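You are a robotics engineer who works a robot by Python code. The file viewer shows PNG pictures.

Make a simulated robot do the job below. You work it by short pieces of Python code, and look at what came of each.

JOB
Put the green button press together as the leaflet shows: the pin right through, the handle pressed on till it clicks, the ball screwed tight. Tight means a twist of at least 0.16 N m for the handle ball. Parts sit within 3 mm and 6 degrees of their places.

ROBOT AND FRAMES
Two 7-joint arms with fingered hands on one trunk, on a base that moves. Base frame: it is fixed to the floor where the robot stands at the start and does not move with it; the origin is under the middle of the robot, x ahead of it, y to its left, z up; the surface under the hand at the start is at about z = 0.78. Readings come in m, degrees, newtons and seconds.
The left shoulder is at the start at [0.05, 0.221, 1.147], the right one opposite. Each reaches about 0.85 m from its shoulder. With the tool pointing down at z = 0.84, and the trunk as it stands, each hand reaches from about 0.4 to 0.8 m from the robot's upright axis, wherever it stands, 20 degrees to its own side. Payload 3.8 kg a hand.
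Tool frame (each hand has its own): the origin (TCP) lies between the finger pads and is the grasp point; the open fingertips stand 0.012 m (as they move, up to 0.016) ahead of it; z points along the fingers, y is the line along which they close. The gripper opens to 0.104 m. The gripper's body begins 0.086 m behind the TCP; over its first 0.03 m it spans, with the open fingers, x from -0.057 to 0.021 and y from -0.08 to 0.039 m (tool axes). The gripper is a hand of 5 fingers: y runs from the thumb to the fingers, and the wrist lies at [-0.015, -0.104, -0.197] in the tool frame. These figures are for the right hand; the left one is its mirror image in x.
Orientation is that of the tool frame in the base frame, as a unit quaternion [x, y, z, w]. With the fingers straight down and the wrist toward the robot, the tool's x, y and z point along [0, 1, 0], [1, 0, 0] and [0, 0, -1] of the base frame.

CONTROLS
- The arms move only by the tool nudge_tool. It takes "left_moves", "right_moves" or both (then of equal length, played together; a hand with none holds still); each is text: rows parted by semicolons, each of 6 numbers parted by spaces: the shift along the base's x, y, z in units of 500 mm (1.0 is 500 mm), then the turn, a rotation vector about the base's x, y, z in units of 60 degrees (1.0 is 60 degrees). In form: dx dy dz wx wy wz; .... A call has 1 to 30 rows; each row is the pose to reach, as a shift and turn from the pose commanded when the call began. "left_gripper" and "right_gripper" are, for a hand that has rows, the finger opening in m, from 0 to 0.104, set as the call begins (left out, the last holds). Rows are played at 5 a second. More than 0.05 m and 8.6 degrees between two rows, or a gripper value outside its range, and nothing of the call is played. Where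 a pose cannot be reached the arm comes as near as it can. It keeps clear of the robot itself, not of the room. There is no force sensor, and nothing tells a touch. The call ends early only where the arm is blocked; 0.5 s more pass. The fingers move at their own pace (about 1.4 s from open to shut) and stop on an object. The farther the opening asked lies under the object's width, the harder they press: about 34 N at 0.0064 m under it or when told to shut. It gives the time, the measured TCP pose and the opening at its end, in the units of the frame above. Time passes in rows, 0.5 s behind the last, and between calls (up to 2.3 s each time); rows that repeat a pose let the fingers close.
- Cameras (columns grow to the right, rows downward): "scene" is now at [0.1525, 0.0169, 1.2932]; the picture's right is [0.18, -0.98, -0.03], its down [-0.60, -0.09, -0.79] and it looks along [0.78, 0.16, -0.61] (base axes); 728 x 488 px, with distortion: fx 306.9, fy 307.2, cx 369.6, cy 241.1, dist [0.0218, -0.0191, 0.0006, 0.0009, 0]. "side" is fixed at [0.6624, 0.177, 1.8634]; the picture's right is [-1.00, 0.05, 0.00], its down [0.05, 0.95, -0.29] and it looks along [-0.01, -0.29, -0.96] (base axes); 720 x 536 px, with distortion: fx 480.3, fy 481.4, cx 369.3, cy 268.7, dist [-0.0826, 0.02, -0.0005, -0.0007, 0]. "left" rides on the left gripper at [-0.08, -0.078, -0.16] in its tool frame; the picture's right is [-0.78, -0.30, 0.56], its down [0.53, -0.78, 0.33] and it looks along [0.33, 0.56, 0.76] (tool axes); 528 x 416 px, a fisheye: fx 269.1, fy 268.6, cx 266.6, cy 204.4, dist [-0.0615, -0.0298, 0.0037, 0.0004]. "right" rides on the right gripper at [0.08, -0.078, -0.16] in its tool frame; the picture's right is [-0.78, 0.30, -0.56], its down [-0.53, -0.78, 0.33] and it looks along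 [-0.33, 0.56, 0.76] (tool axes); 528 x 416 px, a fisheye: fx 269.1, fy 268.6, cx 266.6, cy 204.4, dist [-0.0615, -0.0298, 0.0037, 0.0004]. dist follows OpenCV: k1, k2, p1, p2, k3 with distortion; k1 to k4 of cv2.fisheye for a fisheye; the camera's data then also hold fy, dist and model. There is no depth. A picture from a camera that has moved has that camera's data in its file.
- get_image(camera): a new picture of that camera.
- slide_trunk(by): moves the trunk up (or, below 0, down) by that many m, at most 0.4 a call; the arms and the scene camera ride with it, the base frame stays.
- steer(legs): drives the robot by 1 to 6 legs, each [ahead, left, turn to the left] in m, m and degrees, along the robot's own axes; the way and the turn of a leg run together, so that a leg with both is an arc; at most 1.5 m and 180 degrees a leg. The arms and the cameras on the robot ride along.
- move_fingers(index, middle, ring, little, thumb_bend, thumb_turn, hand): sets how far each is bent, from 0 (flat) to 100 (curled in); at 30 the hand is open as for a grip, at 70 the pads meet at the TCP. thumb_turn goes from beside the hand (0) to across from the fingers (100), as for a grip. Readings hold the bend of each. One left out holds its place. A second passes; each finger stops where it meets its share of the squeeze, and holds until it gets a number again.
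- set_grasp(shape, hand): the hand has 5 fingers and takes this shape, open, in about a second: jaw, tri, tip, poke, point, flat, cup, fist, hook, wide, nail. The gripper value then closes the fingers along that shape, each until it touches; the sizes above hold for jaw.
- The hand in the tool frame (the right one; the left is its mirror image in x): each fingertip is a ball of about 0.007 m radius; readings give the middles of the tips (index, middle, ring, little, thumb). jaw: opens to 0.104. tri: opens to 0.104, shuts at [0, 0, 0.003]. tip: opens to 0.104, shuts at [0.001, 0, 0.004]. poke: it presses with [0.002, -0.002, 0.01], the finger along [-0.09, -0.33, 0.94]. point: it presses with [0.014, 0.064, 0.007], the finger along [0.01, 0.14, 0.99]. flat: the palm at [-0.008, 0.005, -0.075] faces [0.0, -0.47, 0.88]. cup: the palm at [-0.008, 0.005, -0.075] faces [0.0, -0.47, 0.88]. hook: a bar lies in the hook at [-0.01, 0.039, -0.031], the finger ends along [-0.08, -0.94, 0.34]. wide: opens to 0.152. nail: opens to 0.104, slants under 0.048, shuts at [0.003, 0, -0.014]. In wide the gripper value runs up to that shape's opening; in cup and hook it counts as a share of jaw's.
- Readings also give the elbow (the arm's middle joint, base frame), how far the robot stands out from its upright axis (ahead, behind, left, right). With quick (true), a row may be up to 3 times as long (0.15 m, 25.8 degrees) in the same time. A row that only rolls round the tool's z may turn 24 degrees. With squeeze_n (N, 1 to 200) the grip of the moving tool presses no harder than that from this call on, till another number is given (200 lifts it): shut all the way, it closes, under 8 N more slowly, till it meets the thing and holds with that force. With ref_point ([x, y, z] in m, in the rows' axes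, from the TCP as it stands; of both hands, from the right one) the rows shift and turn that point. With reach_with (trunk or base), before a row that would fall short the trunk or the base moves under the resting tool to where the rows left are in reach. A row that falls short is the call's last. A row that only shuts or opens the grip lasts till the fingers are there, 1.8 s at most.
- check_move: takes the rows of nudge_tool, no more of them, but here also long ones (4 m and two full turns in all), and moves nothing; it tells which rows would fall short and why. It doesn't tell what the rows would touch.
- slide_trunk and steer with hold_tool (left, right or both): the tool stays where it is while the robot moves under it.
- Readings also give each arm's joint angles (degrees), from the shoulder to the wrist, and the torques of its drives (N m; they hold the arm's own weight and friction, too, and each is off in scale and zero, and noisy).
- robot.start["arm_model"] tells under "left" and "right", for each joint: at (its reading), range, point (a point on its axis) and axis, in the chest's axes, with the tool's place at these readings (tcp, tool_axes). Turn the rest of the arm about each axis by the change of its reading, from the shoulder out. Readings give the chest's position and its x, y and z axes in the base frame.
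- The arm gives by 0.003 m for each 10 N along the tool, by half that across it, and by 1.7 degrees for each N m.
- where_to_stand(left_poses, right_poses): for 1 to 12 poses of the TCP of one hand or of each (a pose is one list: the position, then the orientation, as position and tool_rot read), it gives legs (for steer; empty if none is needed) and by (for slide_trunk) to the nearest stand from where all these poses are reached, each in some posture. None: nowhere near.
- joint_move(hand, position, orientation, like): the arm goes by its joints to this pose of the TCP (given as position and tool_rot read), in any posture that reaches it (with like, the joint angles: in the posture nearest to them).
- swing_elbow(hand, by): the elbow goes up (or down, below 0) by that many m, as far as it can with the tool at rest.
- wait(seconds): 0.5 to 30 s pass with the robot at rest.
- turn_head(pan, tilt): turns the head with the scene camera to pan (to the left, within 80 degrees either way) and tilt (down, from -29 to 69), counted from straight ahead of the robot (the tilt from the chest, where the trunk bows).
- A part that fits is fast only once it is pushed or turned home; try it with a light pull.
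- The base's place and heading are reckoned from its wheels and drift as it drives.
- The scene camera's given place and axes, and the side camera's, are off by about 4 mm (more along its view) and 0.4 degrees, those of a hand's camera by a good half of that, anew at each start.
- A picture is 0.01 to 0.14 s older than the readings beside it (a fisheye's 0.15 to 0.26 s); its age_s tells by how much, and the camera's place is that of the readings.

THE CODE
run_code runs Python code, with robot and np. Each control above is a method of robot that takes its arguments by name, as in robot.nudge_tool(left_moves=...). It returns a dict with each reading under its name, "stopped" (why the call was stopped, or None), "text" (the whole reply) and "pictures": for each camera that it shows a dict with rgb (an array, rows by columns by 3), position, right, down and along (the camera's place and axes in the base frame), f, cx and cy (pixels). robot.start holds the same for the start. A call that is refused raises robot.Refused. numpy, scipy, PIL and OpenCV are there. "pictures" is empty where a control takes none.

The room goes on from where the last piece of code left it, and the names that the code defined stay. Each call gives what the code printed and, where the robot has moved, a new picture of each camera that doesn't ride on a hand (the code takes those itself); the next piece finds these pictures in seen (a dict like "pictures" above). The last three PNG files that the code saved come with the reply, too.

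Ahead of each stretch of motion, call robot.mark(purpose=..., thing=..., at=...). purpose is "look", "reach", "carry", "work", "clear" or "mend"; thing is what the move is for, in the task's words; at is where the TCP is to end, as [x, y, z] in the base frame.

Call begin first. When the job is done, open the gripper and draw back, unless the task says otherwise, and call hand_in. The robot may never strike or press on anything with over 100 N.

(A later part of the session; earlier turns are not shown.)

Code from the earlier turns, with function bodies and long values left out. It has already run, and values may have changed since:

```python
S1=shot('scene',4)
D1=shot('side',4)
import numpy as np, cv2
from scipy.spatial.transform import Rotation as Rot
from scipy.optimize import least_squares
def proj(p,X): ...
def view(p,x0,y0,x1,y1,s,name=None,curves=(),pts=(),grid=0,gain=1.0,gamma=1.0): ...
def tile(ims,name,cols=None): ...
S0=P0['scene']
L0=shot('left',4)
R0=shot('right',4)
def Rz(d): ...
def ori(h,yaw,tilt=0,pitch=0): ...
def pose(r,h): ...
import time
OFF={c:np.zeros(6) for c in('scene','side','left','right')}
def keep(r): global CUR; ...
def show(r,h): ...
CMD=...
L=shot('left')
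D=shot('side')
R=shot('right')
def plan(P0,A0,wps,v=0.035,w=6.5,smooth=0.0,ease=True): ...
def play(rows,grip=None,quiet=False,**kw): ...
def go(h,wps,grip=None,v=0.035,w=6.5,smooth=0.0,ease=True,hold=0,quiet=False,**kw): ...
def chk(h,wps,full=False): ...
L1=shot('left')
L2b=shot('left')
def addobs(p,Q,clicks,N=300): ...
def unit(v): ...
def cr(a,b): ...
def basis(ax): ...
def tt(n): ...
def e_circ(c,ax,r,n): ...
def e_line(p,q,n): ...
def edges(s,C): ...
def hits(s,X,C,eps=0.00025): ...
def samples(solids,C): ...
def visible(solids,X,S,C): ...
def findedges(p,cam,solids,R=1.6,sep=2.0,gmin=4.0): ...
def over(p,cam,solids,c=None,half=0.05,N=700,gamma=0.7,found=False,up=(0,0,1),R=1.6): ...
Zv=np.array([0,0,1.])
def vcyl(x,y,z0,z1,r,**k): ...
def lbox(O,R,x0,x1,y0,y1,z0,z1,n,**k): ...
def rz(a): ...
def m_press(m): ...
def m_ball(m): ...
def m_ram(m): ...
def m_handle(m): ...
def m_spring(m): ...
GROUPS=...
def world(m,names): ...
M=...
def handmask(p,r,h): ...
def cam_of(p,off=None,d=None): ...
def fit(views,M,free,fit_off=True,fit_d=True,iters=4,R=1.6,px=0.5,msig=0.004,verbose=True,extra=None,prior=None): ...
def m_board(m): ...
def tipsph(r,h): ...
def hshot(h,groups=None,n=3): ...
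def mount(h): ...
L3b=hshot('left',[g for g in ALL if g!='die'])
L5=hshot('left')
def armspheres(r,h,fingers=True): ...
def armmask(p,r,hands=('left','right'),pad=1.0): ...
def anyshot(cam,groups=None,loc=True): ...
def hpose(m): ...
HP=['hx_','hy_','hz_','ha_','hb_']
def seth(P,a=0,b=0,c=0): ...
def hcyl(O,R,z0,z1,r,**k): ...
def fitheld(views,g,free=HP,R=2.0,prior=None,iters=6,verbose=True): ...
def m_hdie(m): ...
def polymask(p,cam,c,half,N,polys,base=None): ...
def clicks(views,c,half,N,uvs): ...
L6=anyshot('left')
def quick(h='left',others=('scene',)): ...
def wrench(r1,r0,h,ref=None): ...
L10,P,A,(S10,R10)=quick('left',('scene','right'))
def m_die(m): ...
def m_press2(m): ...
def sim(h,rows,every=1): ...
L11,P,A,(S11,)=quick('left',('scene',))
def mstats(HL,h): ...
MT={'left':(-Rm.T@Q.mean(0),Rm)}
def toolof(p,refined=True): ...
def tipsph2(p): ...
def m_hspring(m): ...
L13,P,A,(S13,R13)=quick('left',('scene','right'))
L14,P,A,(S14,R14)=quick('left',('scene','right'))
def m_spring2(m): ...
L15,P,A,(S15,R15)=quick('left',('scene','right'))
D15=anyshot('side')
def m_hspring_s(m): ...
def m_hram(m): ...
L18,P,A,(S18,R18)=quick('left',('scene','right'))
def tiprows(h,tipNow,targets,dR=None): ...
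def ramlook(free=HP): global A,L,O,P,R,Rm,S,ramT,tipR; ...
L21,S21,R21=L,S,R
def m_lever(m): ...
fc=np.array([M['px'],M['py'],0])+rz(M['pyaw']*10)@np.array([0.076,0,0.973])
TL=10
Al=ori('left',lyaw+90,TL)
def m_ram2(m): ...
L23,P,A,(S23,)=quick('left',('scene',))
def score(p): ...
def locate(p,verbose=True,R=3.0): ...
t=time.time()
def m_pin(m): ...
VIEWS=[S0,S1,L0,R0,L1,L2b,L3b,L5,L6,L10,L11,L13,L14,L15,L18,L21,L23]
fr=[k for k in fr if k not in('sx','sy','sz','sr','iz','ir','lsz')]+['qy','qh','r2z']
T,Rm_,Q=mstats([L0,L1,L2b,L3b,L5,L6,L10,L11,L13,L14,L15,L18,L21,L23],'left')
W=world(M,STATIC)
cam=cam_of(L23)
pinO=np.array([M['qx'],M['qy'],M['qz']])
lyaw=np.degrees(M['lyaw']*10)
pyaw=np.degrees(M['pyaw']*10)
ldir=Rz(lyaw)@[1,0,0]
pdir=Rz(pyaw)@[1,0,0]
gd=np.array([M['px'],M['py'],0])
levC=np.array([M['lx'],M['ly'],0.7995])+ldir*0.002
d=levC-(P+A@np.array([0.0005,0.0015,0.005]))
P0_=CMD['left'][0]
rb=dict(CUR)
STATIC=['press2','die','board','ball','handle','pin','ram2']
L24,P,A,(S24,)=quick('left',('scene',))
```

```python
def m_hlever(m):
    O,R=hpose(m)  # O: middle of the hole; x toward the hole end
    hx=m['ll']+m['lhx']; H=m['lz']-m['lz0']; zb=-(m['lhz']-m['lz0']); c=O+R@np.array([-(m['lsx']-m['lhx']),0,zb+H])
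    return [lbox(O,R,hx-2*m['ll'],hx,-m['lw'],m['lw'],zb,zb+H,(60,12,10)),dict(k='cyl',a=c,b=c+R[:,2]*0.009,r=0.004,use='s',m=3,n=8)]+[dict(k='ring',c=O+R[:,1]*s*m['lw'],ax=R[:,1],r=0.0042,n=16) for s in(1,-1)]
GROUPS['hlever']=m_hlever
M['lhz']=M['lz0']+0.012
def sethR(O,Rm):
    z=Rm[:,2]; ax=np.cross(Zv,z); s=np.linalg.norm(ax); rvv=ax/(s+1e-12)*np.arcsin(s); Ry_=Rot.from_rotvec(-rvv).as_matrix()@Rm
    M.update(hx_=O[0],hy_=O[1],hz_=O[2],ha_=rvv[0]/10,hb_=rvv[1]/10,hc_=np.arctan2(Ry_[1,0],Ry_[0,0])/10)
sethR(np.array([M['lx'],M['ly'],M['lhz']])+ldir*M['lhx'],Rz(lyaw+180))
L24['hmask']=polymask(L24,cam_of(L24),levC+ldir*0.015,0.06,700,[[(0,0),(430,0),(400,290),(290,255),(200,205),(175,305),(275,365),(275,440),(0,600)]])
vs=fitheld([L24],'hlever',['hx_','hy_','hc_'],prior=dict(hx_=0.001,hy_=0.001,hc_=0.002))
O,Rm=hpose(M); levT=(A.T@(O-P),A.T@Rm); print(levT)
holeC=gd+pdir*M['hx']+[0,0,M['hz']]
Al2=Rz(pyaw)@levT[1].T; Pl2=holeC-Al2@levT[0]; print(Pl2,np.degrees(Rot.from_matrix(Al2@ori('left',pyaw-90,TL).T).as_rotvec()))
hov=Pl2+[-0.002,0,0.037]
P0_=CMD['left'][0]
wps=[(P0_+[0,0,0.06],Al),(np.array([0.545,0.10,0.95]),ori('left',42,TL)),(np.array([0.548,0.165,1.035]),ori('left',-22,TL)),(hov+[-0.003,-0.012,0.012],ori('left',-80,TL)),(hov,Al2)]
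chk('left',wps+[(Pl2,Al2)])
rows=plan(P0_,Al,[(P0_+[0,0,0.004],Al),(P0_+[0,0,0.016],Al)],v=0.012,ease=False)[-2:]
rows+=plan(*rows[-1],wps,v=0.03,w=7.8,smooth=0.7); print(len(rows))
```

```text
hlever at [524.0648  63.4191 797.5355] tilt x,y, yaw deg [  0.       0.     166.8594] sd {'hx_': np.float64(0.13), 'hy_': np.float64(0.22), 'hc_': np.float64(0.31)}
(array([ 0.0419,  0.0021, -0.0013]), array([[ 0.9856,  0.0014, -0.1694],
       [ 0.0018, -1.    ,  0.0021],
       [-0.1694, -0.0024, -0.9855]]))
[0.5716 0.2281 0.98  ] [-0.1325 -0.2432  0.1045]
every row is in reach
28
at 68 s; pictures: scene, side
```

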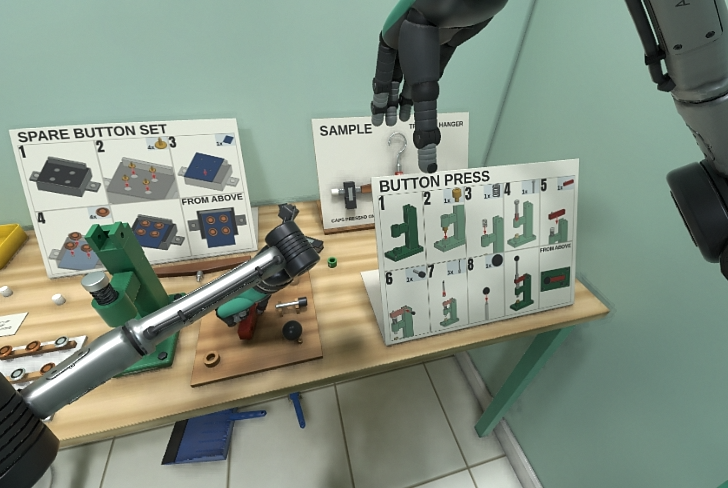

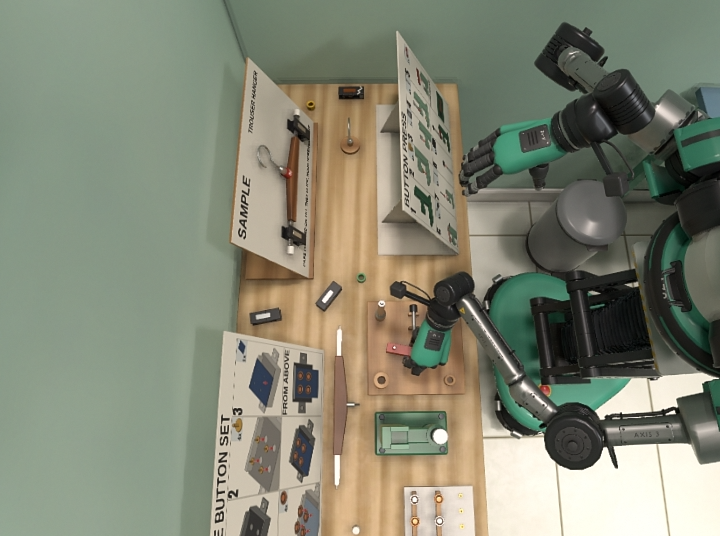

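```python
robot.mark(purpose="carry", thing="lever", at=[float(x) for x in Pl2])
r=play({'left':rows+[rows[-1]]}); r25=dict(CUR)
L25,P,A,(S25,R25)=quick('left',('scene','right')); D25=anyshot('side')
O=P+A@levT[0]; Rm=A@levT[1]; sethR(O,Rm); print('hole rel. mm',Rz(pyaw).T@(O-holeC)*1000,np.degrees(Rot.from_matrix(Rz(pyaw).T@Rm).as_rotvec()))
c=O-pdir*0.035-[0,0,0.01]
tile([over(dict(p,mask=None),cam_of(p),m_hlever(M)+world(M,['press2','ram2']),c,0.075,750,gamma=0.6,up=(0,0,1) if p is not D25 else (1,0,0)) for p in(L25,S25,R25,D25)],'a.png',2)
```

```text
t 73.8 stopped None left P [0.5701 0.2278 1.0149] w 0.0141 bend [65.0, 65.0, 100.0, 100.0, 63.0, 100.0]
  q [90.7, 35.2, -60.5, 51.5, 108.5, -104.0, -66.8] tau [22.5, 0.95, 6.27, 2.0, 0.96, 0.0, 0.12] chest [0.0115, -0.0003, 1.1535]
  dev mm [ 0.4959 -0.3148 -2.0708] deg [-0.0846 -0.1108 -0.0695]
  tips [[-0.0091, 0.0138, 0.0039], [0.0088, 0.0137, 0.0036], [0.0249, -0.004, -0.0649], [0.0367, -0.0059, -0.0706], [-0.0007, -0.0155, 0.0028]]
[(375, 0.456)]

  d left [0.18 3.4  0.41] [0.08  0.092 0.391]
  tool(img) [ 570.8364  229.4953 1014.9582]  -cmd [ 1.2324  1.3805 -2.0126] [-0.0486  0.0812  0.4215]  read-cmd [ 0.4959 -0.3148 -2.0708]
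[(973, 0.203)]

  d scene [-0.07 -0.46 -0.27] [ 0.072 -0.04   0.017]
[(730, 0.166)]

  d right [-0.22 -0.07  0.48] [-0.021 -0.011 -0.055]
hole rel. mm [-0.8197  1.6468 34.9318] [-0.052   0.0791  0.4215]
at 74 s; pictures: scene, side, a.png
```

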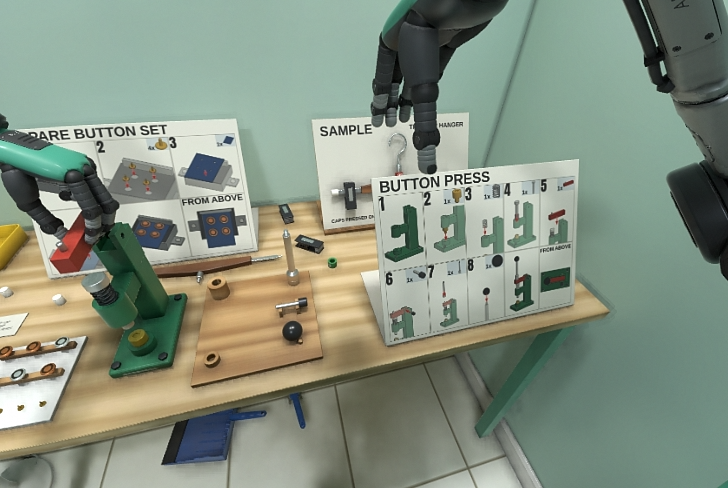

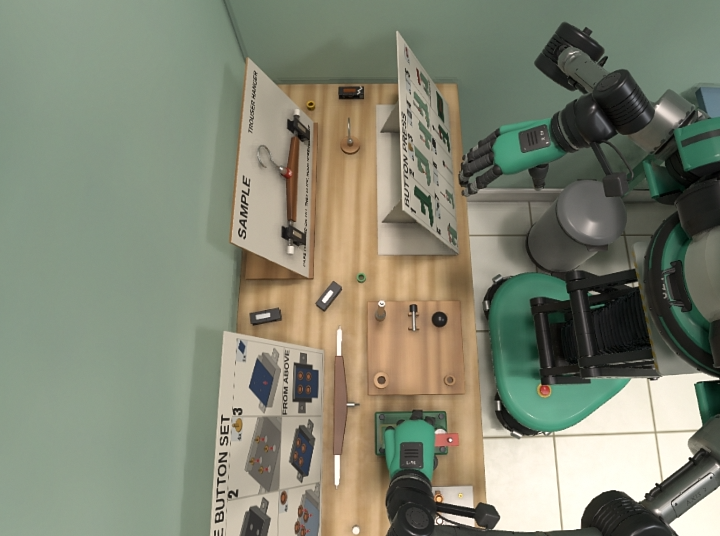

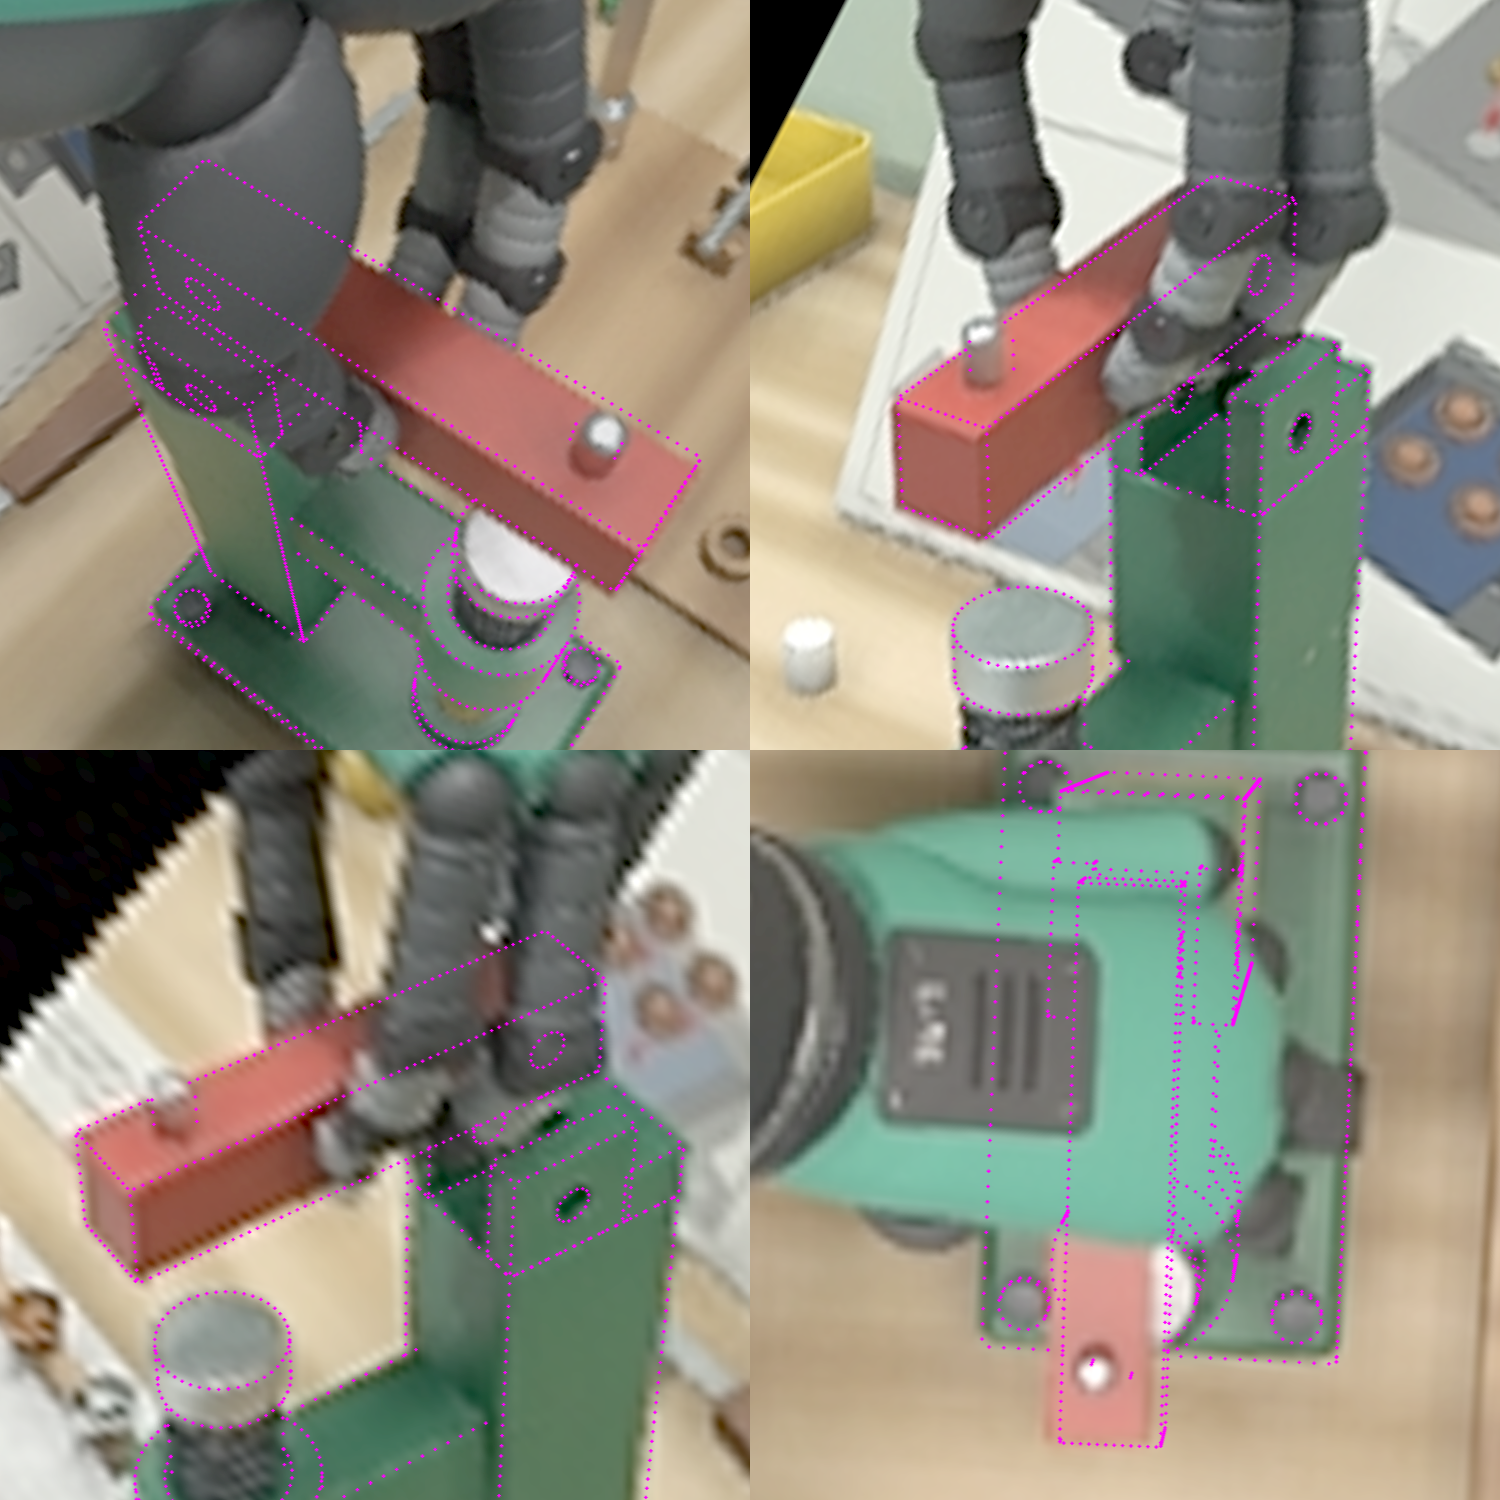

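```python
def solidmask(p,solids,grow=2):
    cam=cam_of(p); m=np.zeros(p['rgb'].shape[:2],np.uint8)
    for s in solids:
        if s['k'] in('ring','line'): continue
        s=dict(s); 
        if s['k']=='cyl': s['use']='abs'
        X=samples([s],cam['position'])[0]
        if ((X-cam['position'])@cam['along']).min()<0.01: continue
        U=proj(cam,X); cv2.fillConvexPoly(m,cv2.convexHull(np.round(U).astype(np.int32)),1)
    return cv2.dilate(m,np.ones((2*grow+1,2*grow+1),np.uint8))>0
for p in(L25,S25,R25,D25):
    p['mask0']=p['mask']; p['mask']=p['mask0']|solidmask(p,m_hlever(M),3)
D1['groups']=['press','board','ball','ram','handle','lever','pin']; D15['groups']=['press2','board','ball','handle','lever','pin']
D15['d']=np.zeros(6); D1['d']=np.zeros(6); OFF['side']=np.array([-0.001,0.002,-0.004,0.003,-0.001,0.001])
fit([D1,D15,D25],M,[],fit_off=True,fit_d=False,iters=10,R=2.5)
P,A=locate(L25)
for p in(S25,R25): fit([p],M,[],fit_off=False,iters=4,R=1.6)
tile([over(L25,cam_of(L25),world(M,STATIC),[.56,.16,.86],0.15,1100,gamma=0.6,found=True),over(D1,cam_of(D1),world(M,D1['groups']),[.56,.12,.85],0.17,1100,gamma=1,up=(1,0,0))],'a.png')
```

```text
[(711, 0.319), (539, 0.33), (424, 0.376)]

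side [-8.3106  7.3252 -0.099 ] [ 0.0143 -0.478   0.1966]
[(365, 0.471)]

  d left [0.2  3.27 0.36] [0.098 0.1   0.391]
  tool(img) [ 570.8015  229.472  1015.0373]  -cmd [ 1.1974  1.3573 -1.9335] [-0.0372  0.0693  0.4319]  read-cmd [ 0.4959 -0.3148 -2.0708]
[(948, 0.202)]

  d scene [-0.08 -0.44 -0.26] [ 0.071 -0.04   0.015]
[(692, 0.173)]

  d right [-0.18 -0.1   0.43] [-0.016 -0.011 -0.057]
at 74 s; pictures: none, as the robot has not moved
```

```python
tile([over(L25,cam_of(L25),world(M,STATIC),[.56,.18,.86],0.13,1200,gamma=0.6,found=True)],'a.png')
tile([over(D1,cam_of(D1),world(M,D1['groups']),[.56,.12,.85],0.17,1200,gamma=1,up=(1,0,0))],'b.png')
```

```text
at 74 s; pictures: a.png, b.png
```

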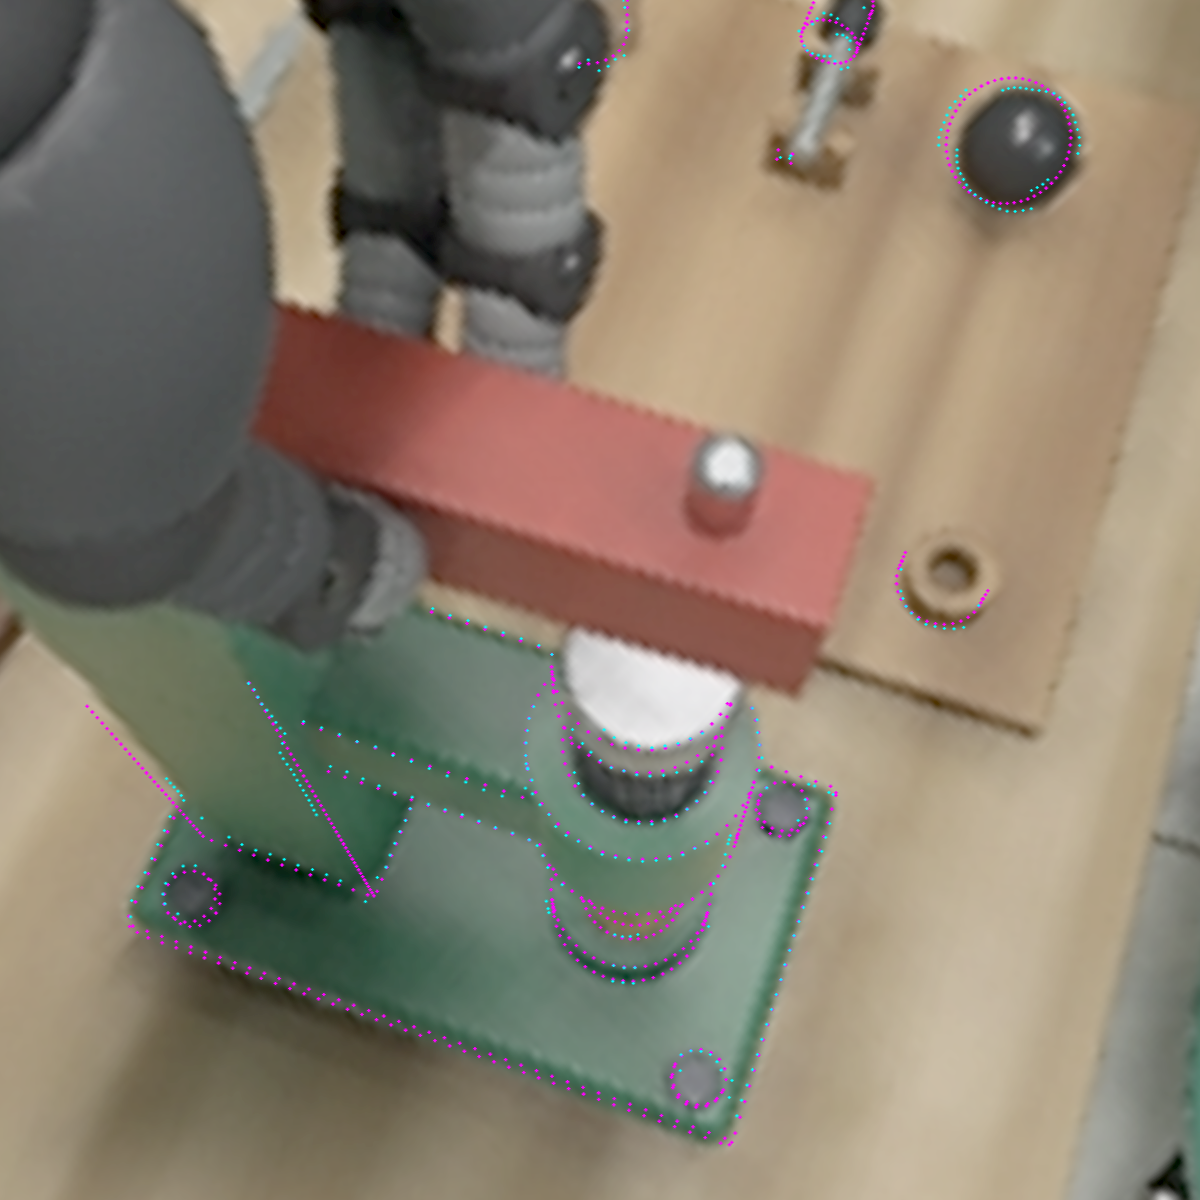

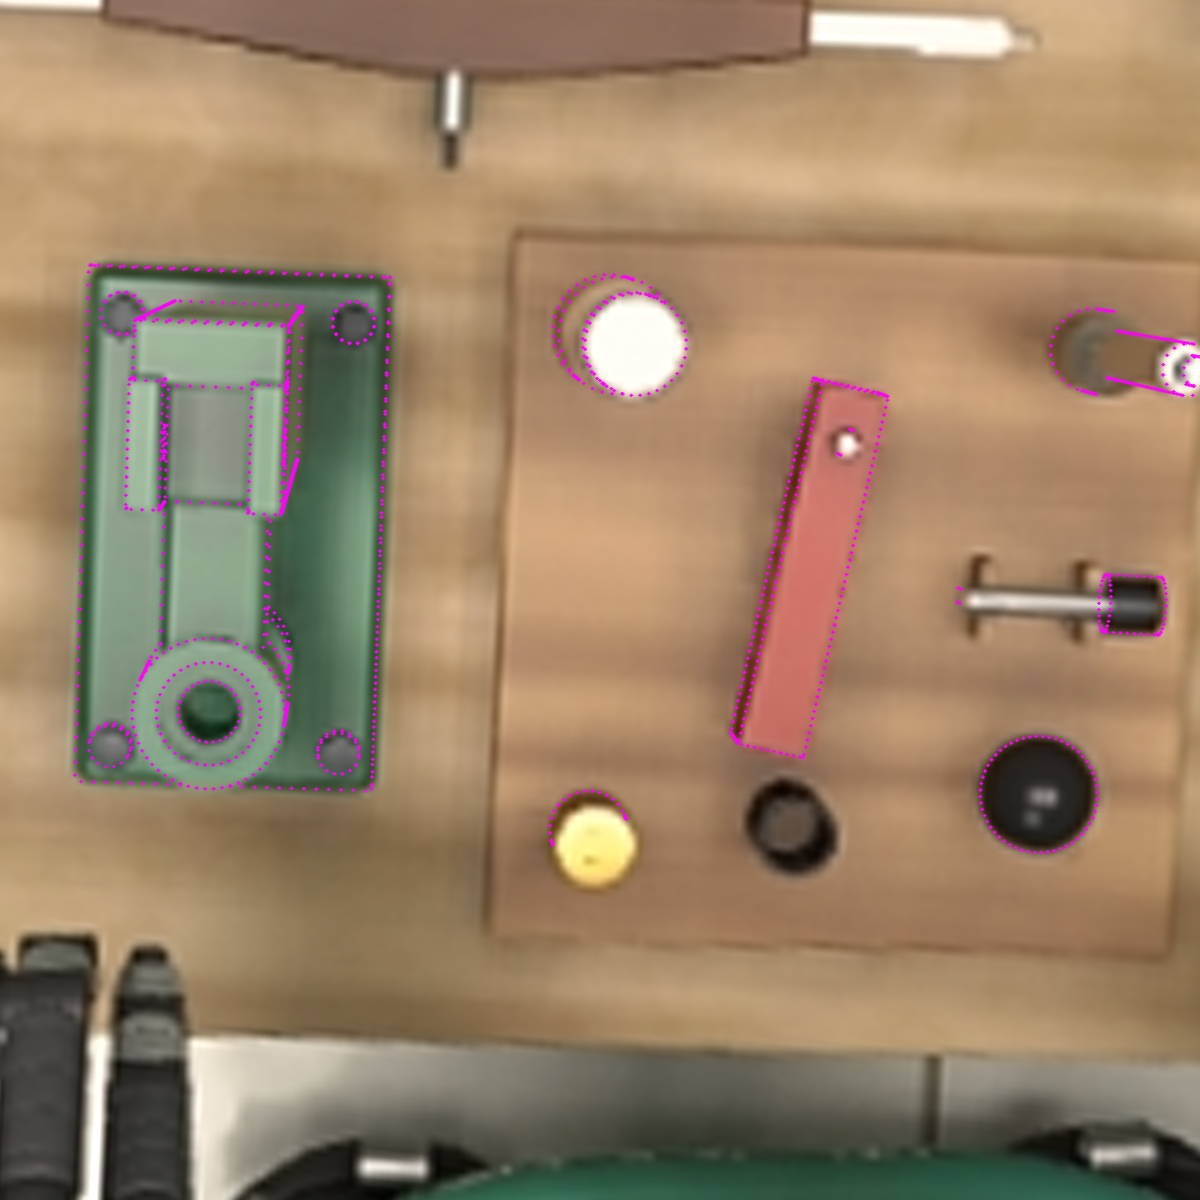

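```python
Wp=lambda a,b,z: np.array([M['px'],M['py'],0])+rz(M['pyaw']*10)@np.array([a,b,z])
def init_from(p,c,half,N,pairs):
    obs=clicks([p]*len(pairs),c,half,N,[uv for X,uv in pairs])
    def f(d): 
        cam=cam_of(p,d=d); return np.r_[np.concatenate([proj(cam,X)[0]-o[1] for (X,_),o in zip(pairs,obs)])/0.4,d[:3]/0.003,d[3:]/0.002]
    rr=least_squares(f,np.zeros(6),x_scale=1e-3); p['d']=rr.x; print(rr.x[:3]*1000,np.degrees(rr.x[3:]),rr.fun[:-6]*0.4)
init_from(L25,[.56,.18,.86],0.13,1200,[(np.array([M['ax'],M['ay'],M['az']]),(1019,148)),(np.array([M['ix'],M['iy'],0.799]),(952,571)),(Wp(M['bx1'],M['by'],M['zbo']),(194,893)),(Wp(M['bx0'],M['by'],M['zbo']),(698,1074)),(Wp(M['bx0'],-M['by'],M['zbo']),(783,810)),(Wp(0,0,M['r2z']),(654,670))])
L25['dsig']=(0.003,0.002)
fit([L25],M,[],fit_off=False,iters=5,R=1.6); print(score(L25))
P,A=toolof(L25); print((P-CMD['left'][0])*1000,np.degrees(Rot.from_matrix(A@CMD['left'][1].T).as_rotvec()))
tile([over(L25,cam_of(L25),world(M,STATIC),[.56,.18,.86],0.13,1200,gamma=0.6,found=True)],'a.png')
```

```text
[-1.8015  1.9134 -1.7973] [0.2002 0.0887 0.3712] [-1.2098  0.9169 -0.5045 -0.4625  0.8616  0.4436  0.8624  0.0001  0.1835 -0.3372 -0.3055 -0.0777]
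[(354, 0.485)]

  d left [ 0.21  3.16 -0.38] [0.109 0.18  0.467]
96.31006073954242
[ 1.2013  1.6511 -1.2139] [-0.0815  0.0478  0.5313]
at 74 s; pictures: a.png
```

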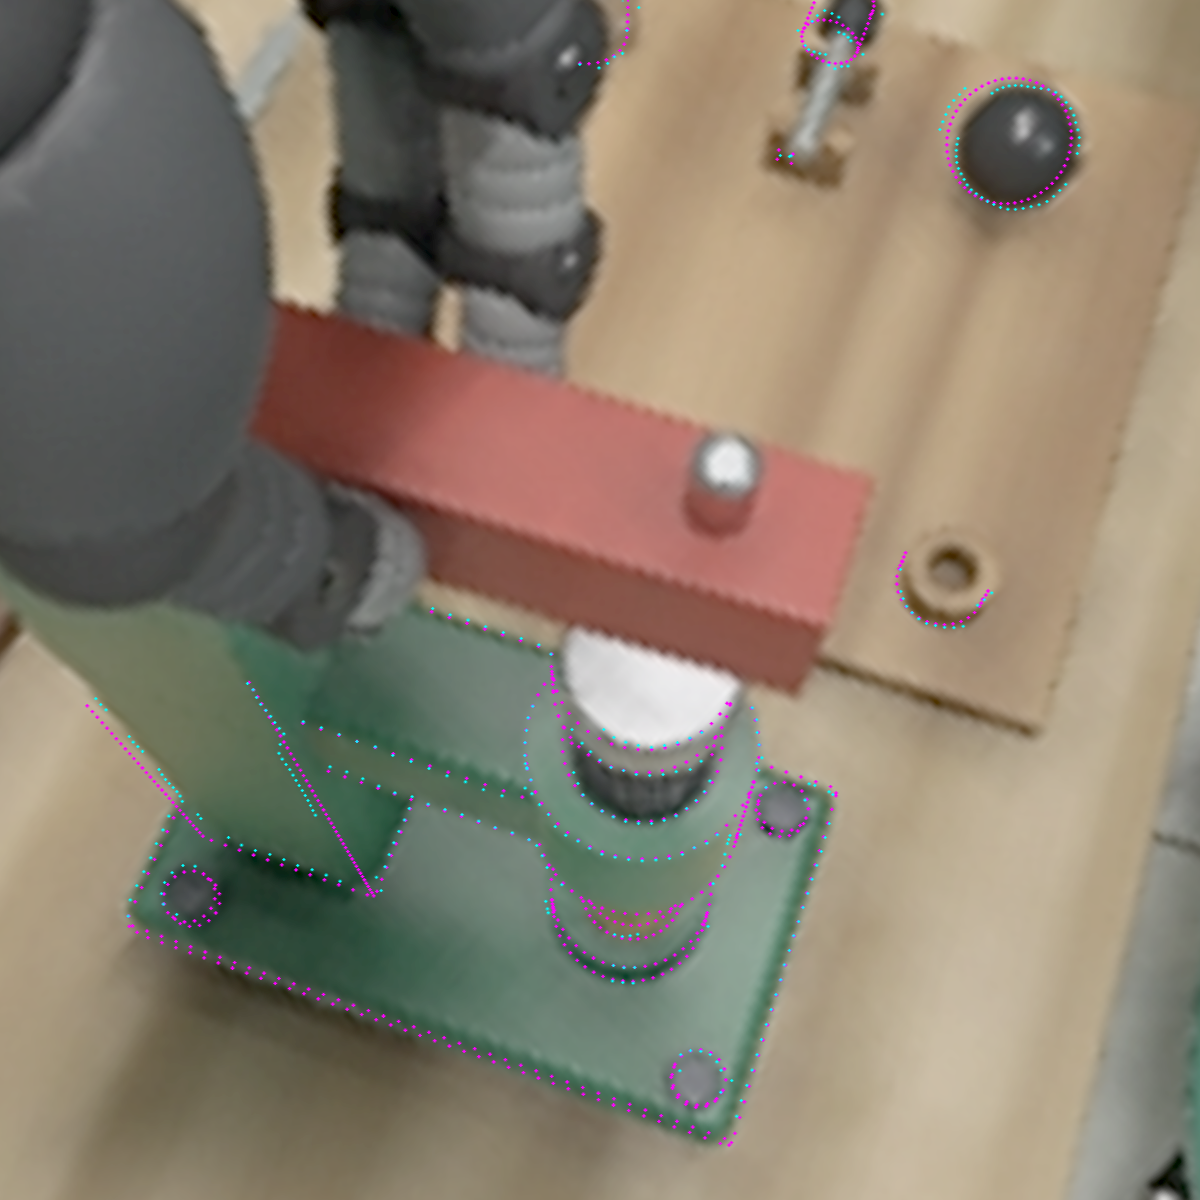

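```python
def m_press3(m):
    s=m_press2(m); s[0]=dict(s[0],use=[]); return s
GROUPS['press3']=m_press3
L25['groups']=['press3','board','ball','handle','pin','ram2']
init_from(L25,[.56,.18,.86],0.13,1200,[(np.array([M['ax'],M['ay'],M['az']]),(1019,146)),(np.array([M['ix'],M['iy'],0.799]),(952,569)),(Wp(M['bx1'],M['by'],M['zbo']),(194,893)),(Wp(M['bx0'],M['by'],M['zbo']),(698,1074)),(Wp(M['bx0'],-M['by'],M['zbo']),(783,809)),(Wp(0,0,M['r2z']),(654,670))])
L25['dsig']=(0.006,0.01)
fit([L25],M,[],fit_off=False,iters=10,R=2.5); print(score(L25))
P,A=toolof(L25); print((P-CMD['left'][0])*1000,np.degrees(Rot.from_matrix(A@CMD['left'][1].T).as_rotvec()))
tile([over(L25,cam_of(L25),world(M,STATIC),[.56,.16,.86],0.15,1200,gamma=0.6,found=False)],'a.png')
view(L25,0,0,528,416,2.5,'b.png')
```

```text
[-2.0182  1.823  -2.0419] [0.2162 0.0796 0.3626] [-1.23    0.9295 -0.4052 -0.3851  0.7998  0.4971  0.8608 -0.0709  0.2271 -0.3195 -0.3429 -0.127 ]
[(403, 0.209)]

  d left [ 0.31  2.59 -0.84] [0.397 0.415 1.256]
132.238225386876
[ 1.4348  2.2168 -0.779 ] [-0.0953  0.2203  1.3867]
at 74 s; pictures: a.png, b.png
```

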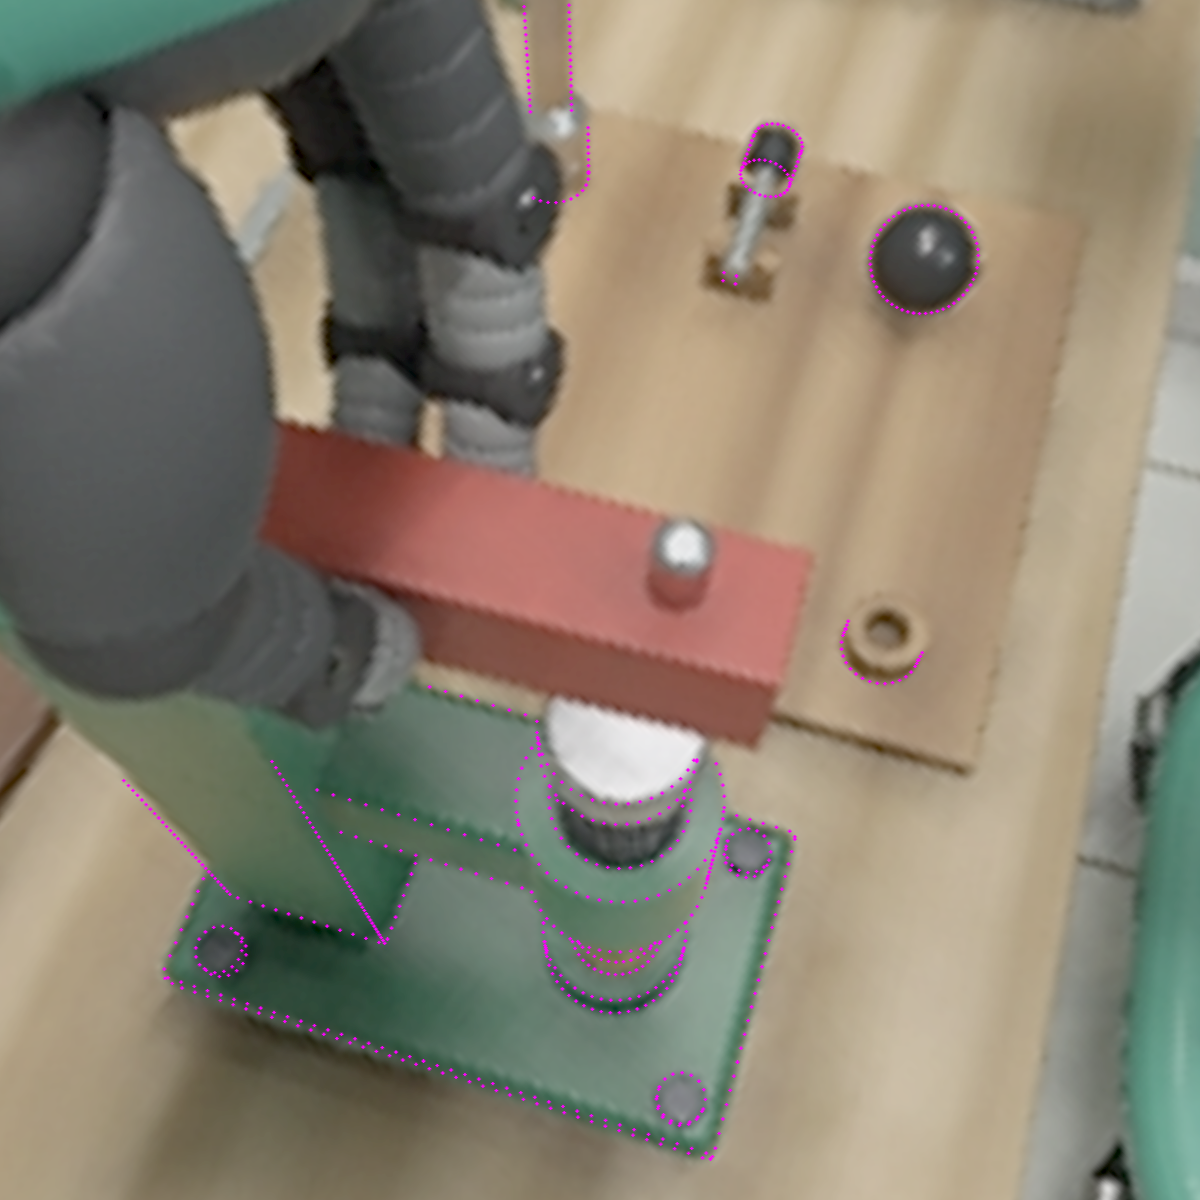

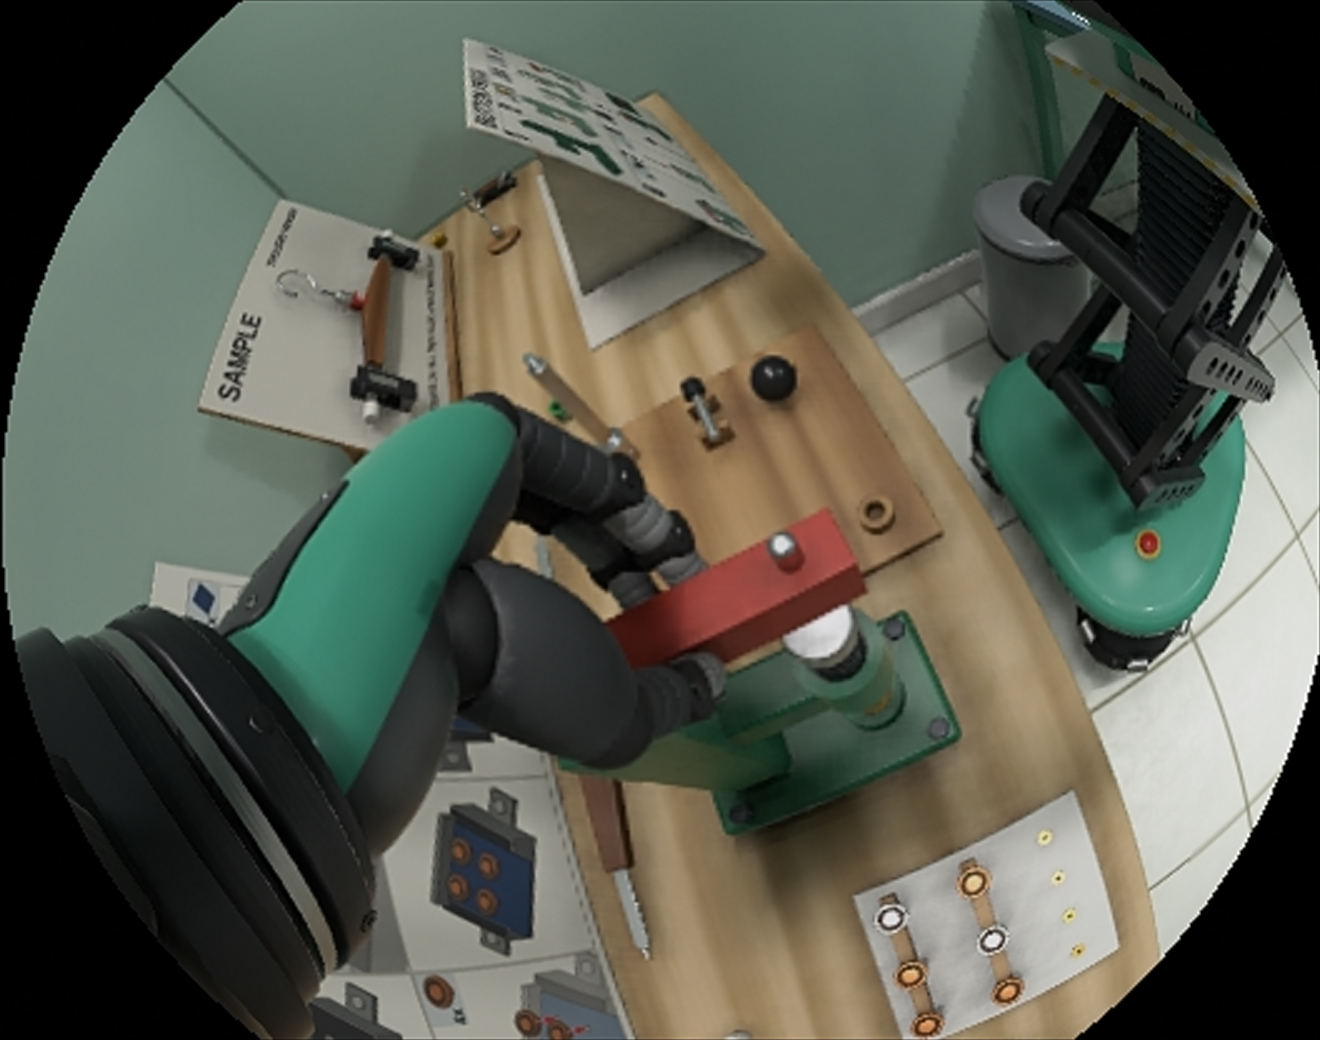

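```python
STATIC=['press3','die','board','ball','handle','pin','ram2']
c=O-pdir*0.035-[0,0,0.01]
P,A=toolof(L25); O=P+A@levT[0]; Rm=A@levT[1]
def relL(O,Rm,tag=''): print(tag,'hole rel. mm',Rz(pyaw).T@(O-holeC)*1000,'stud end',Rz(pyaw).T@(O-Rm[:,0]*0.08-holeC)*1000,'rot',np.degrees(Rot.from_matrix(Rz(pyaw).T@Rm).as_rotvec()))
relL(O,Rm,'rigid')
L25['hmask']=L24['hmask']
for p in(S25,R25,D25): p['hmask']=armmask(p,CUR,('left',))&~solidmask(p,[lbox(O,Rm,-0.097,-0.066,-0.01,0.01,-0.012,0.012,(2,2,2))],1)
HP6=HP+['hc_']
for nm,vv in(('L',[L25]),('SR',[S25,R25]),('SRD',[S25,R25,D25]),('all',[L25,S25,R25])):
    sethR(O,Rm); vs=fitheld(vv,'hlever',HP6,prior=dict(hx_=0.002,hy_=0.002,hz_=0.0015,ha_=0.002,hb_=0.002,hc_=0.003),R=2.2,verbose=False); relL(*hpose(M),nm)
vs+=[dict(D25,mask=D25['hmask'])]
tile([over(p,cam_of(p),m_hlever(M),c-pdir*0.02,0.05,700,gamma=0.6,found=True,up=(0,0,1) if p['cam']!='side' else (1,0,0)) for p in vs],'a.png',2)
```

```text
rigid hole rel. mm [-0.6434  3.185  36.0672] stud end [-80.6194   1.2493  36.3706] rot [-0.1046  0.216   1.3867]
L hole rel. mm [-1.2575  3.619  35.0655] stud end [-81.2287   1.6749  34.1505] rot [ 0.7086 -0.6468  1.3965]
SR hole rel. mm [ 0.63    4.5919 35.6481] stud end [-79.3074   4.1933  32.5081] rot [ 1.1054 -2.2466  0.3072]
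SRD hole rel. mm [-0.8347  3.8206 36.3686] stud end [-80.7844   3.0613  33.6347] rot [ 1.0658 -1.9533  0.5621]
all hole rel. mm [-1.6161  3.9945 36.0688] stud end [-81.5784   1.9553  34.7002] rot [ 0.7336 -0.971   1.4669]
at 74 s; pictures: a.png
```

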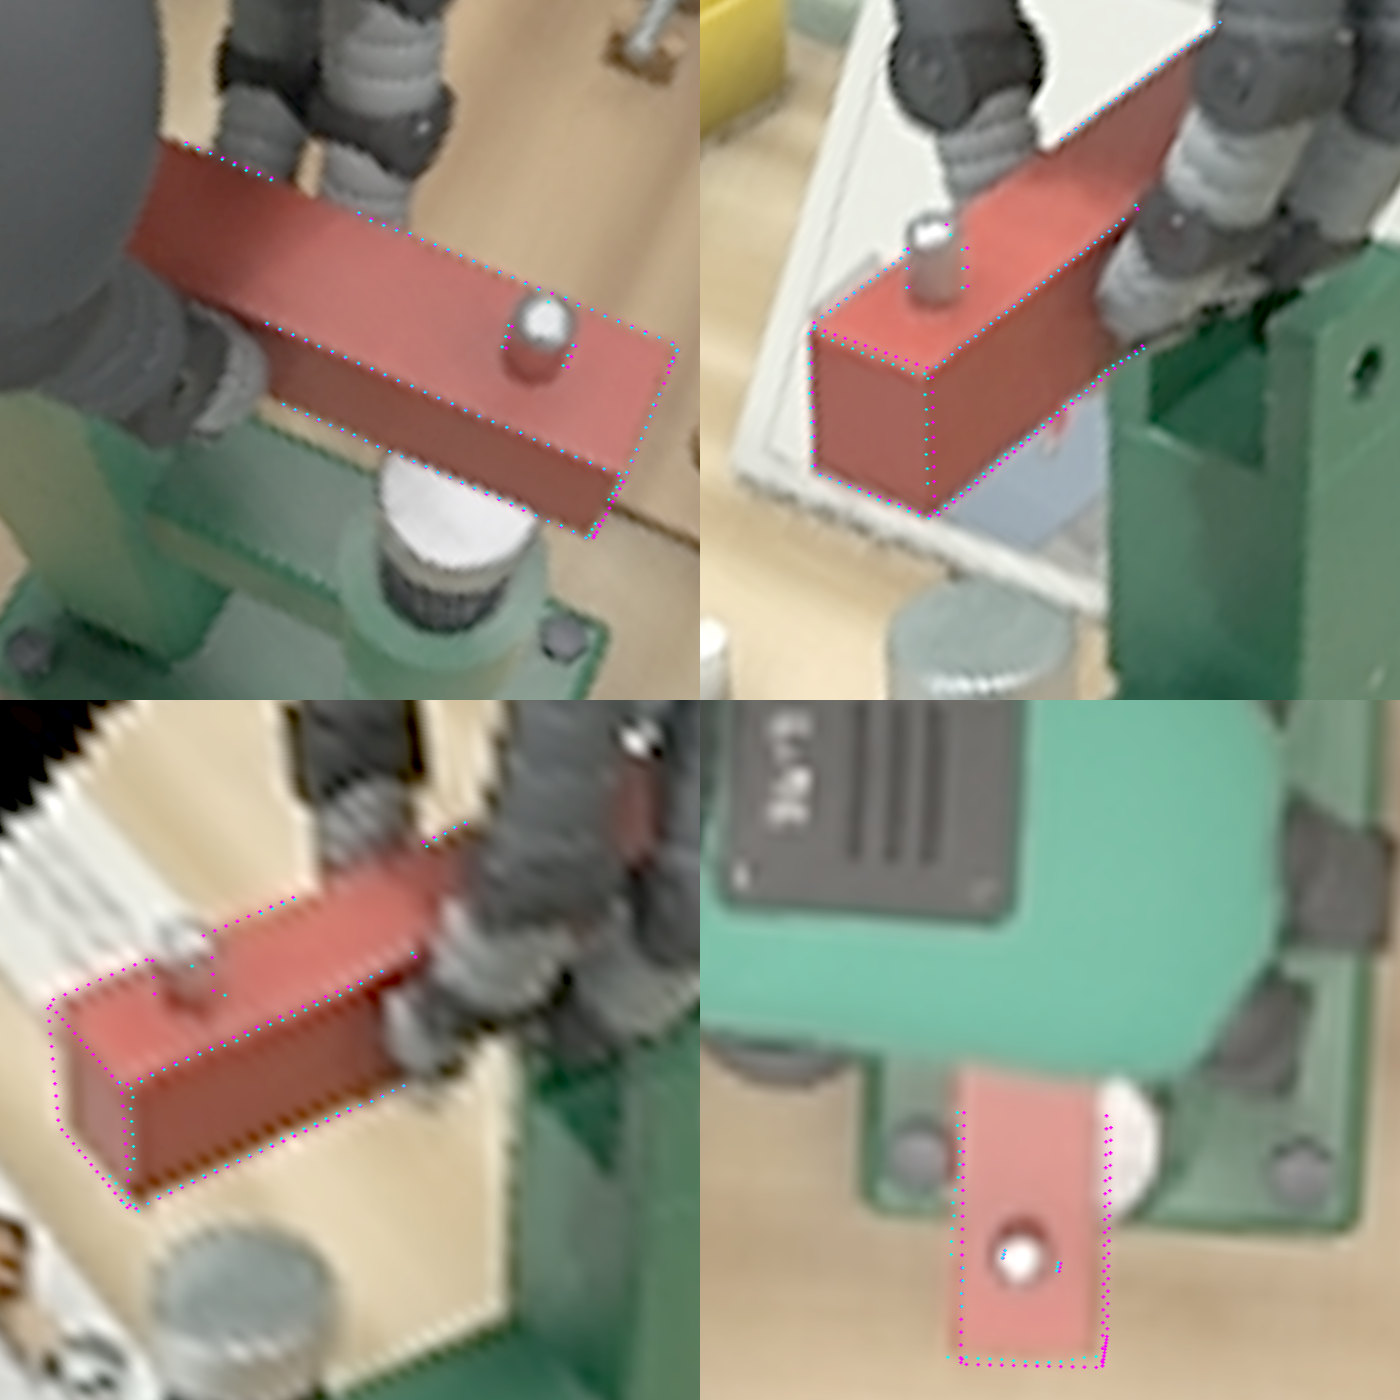

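```python
Oe=holeC+Rz(pyaw)@np.array([-0.0005,0.0036,0.0358])
tgt=holeC+Rz(pyaw)@np.array([-0.0018,0,0.029])
rows=tiprows('left',Oe,[(Oe*0.5+tgt*0.5,[-0.4,0.6,-0.1]),Oe*0.12+tgt*0.88,tgt],[-0.8,1.3,-0.2])
r=play({'left':rows}); r=keep(robot.wait(seconds=0.5)); show(r,'left')
def leverlook(name='a.png'):
    global L,S,R,D,P,A,O,Rm
    L=anyshot('left',loc=False); S=anyshot('scene',loc=False); R=anyshot('right',loc=False); D=anyshot('side')
    Pc,Ac=CMD['left']; sethR(Pc+Ac@levT[0],Ac@levT[1])
    for p in(L,S,R): p['mask']=p['mask']|solidmask(p,m_hlever(M),4)
    L['dsig']=(0.002,0.004); P,A=locate(L)
    S['dsig']=(0.001,0.002)
    for p in(S,R): fit([p],M,[],fit_off=False,iters=6,R=2.5,verbose=False)
    O=P+A@levT[0]; Rm=A@levT[1]; relL(O,Rm,'rigid')
    L['hmask']=L24['hmask']
    for p in(S,R,D): p['hmask']=armmask(p,CUR,('left',))&~solidmask(p,[lbox(O,Rm,-0.097,-0.066,-0.01,0.01,-0.012,0.012,(2,2,2))],1)
    for nm,vv in(('L',[L]),('SR',[S,R]),('SRD',[S,R,D]),('all',[L,S,R,D])):
        sethR(O,Rm); vs=fitheld(vv,'hlever',HP6,prior=dict(hx_=0.002,hy_=0.002,hz_=0.0015,ha_=0.002,hb_=0.002,hc_=0.003),R=2.0,verbose=False); relL(*hpose(M),nm)
    O,Rm=hpose(M); c=O-pdir*0.04
    tile([over(dict(p,mask=None),cam_of(p),m_hlever(M)+world(M,['press3','ram2']),c,0.065,700,gamma=0.6,up=(0,0,1) if p['cam']!='side' else (1,0,0)) for p in vs],name,2)
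levT=(A.T@(holeC+Rz(pyaw)@np.array([-0.00126,0.00362,0.0353])-P), A.T@Rz(pyaw)@Rot.from_rotvec(np.radians([0.7,-0.7,1.4])).as_matrix())
leverlook()
```

```text
t 74.8 stopped None left P [0.5688 0.2252 1.0108] w 0.0141 bend [65.0, 65.0, 100.0, 100.0, 63.0, 100.0]
  q [90.4, 34.4, -60.4, 50.2, 109.0, -104.5, -66.7] tau [22.56, 0.58, 6.28, 2.05, 1.0, 0.05, 0.14] chest [0.0115, -0.0004, 1.1535]
  dev mm [ 0.4774  0.3728 -0.3412] deg [0.1771 0.0956 0.1752]
  tips [[-0.0091, 0.0138, 0.0039], [0.0088, 0.0137, 0.0036], [0.0249, -0.004, -0.0649], [0.0367, -0.0059, -0.0706], [0.0002, -0.0163, 0.0034]]
t 75.3 stopped None left P [0.5689 0.2252 1.0109] w 0.0141 bend [65.0, 65.0, 100.0, 100.0, 63.0, 100.0]
  q [90.4, 34.4, -60.4, 50.2, 108.9, -104.5, -66.7] tau [22.11, 0.86, 6.47, 2.32, 1.07, 0.07, 0.15] chest [0.0115, -0.0004, 1.1535]
  dev mm [ 0.5774  0.3728 -0.2412] deg [ 0.1856 -0.0177  0.29  ]
  tips [[-0.0091, 0.0138, 0.0039], [0.0088, 0.0137, 0.0036], [0.0249, -0.004, -0.0649], [0.0367, -0.0059, -0.0706], [0.0002, -0.0163, 0.0034]]
[(345, 0.197)]

  d left [ 0.01  4.54 -2.72] [-0.09  -0.194  0.065]
  tool(img) [ 570.1571  228.2917 1012.1162]  -cmd [1.8345 3.4645 0.9751] [0.1869 0.2208 0.1741]  read-cmd [ 0.5774  0.3728 -0.2412]
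rigid hole rel. mm [-2.2406  0.467  30.3329] stud end [-82.2367   0.4845  31.1241] rot [ 0.1139  0.5667 -0.0131]
L hole rel. mm [-2.2408  0.3229 30.2736] stud end [-82.2368   0.7493  30.9467] rot [ 0.1717  0.4816 -0.3061]
SR hole rel. mm [-0.5396  0.4366 30.7615] stud end [-80.5269   1.3105  29.6364] rot [ 0.8085 -0.8102 -0.6202]
SRD hole rel. mm [-1.5953 -0.1737 31.393 ] stud end [-81.5871   0.4997  30.4661] rot [ 0.8196 -0.6673 -0.4775]
all hole rel. mm [-1.8553  0.5157 30.6896] stud end [-81.8547   0.4943  30.3612] rot [ 0.3488 -0.2351  0.0161]
at 75 s; pictures: scene, side, a.png
```

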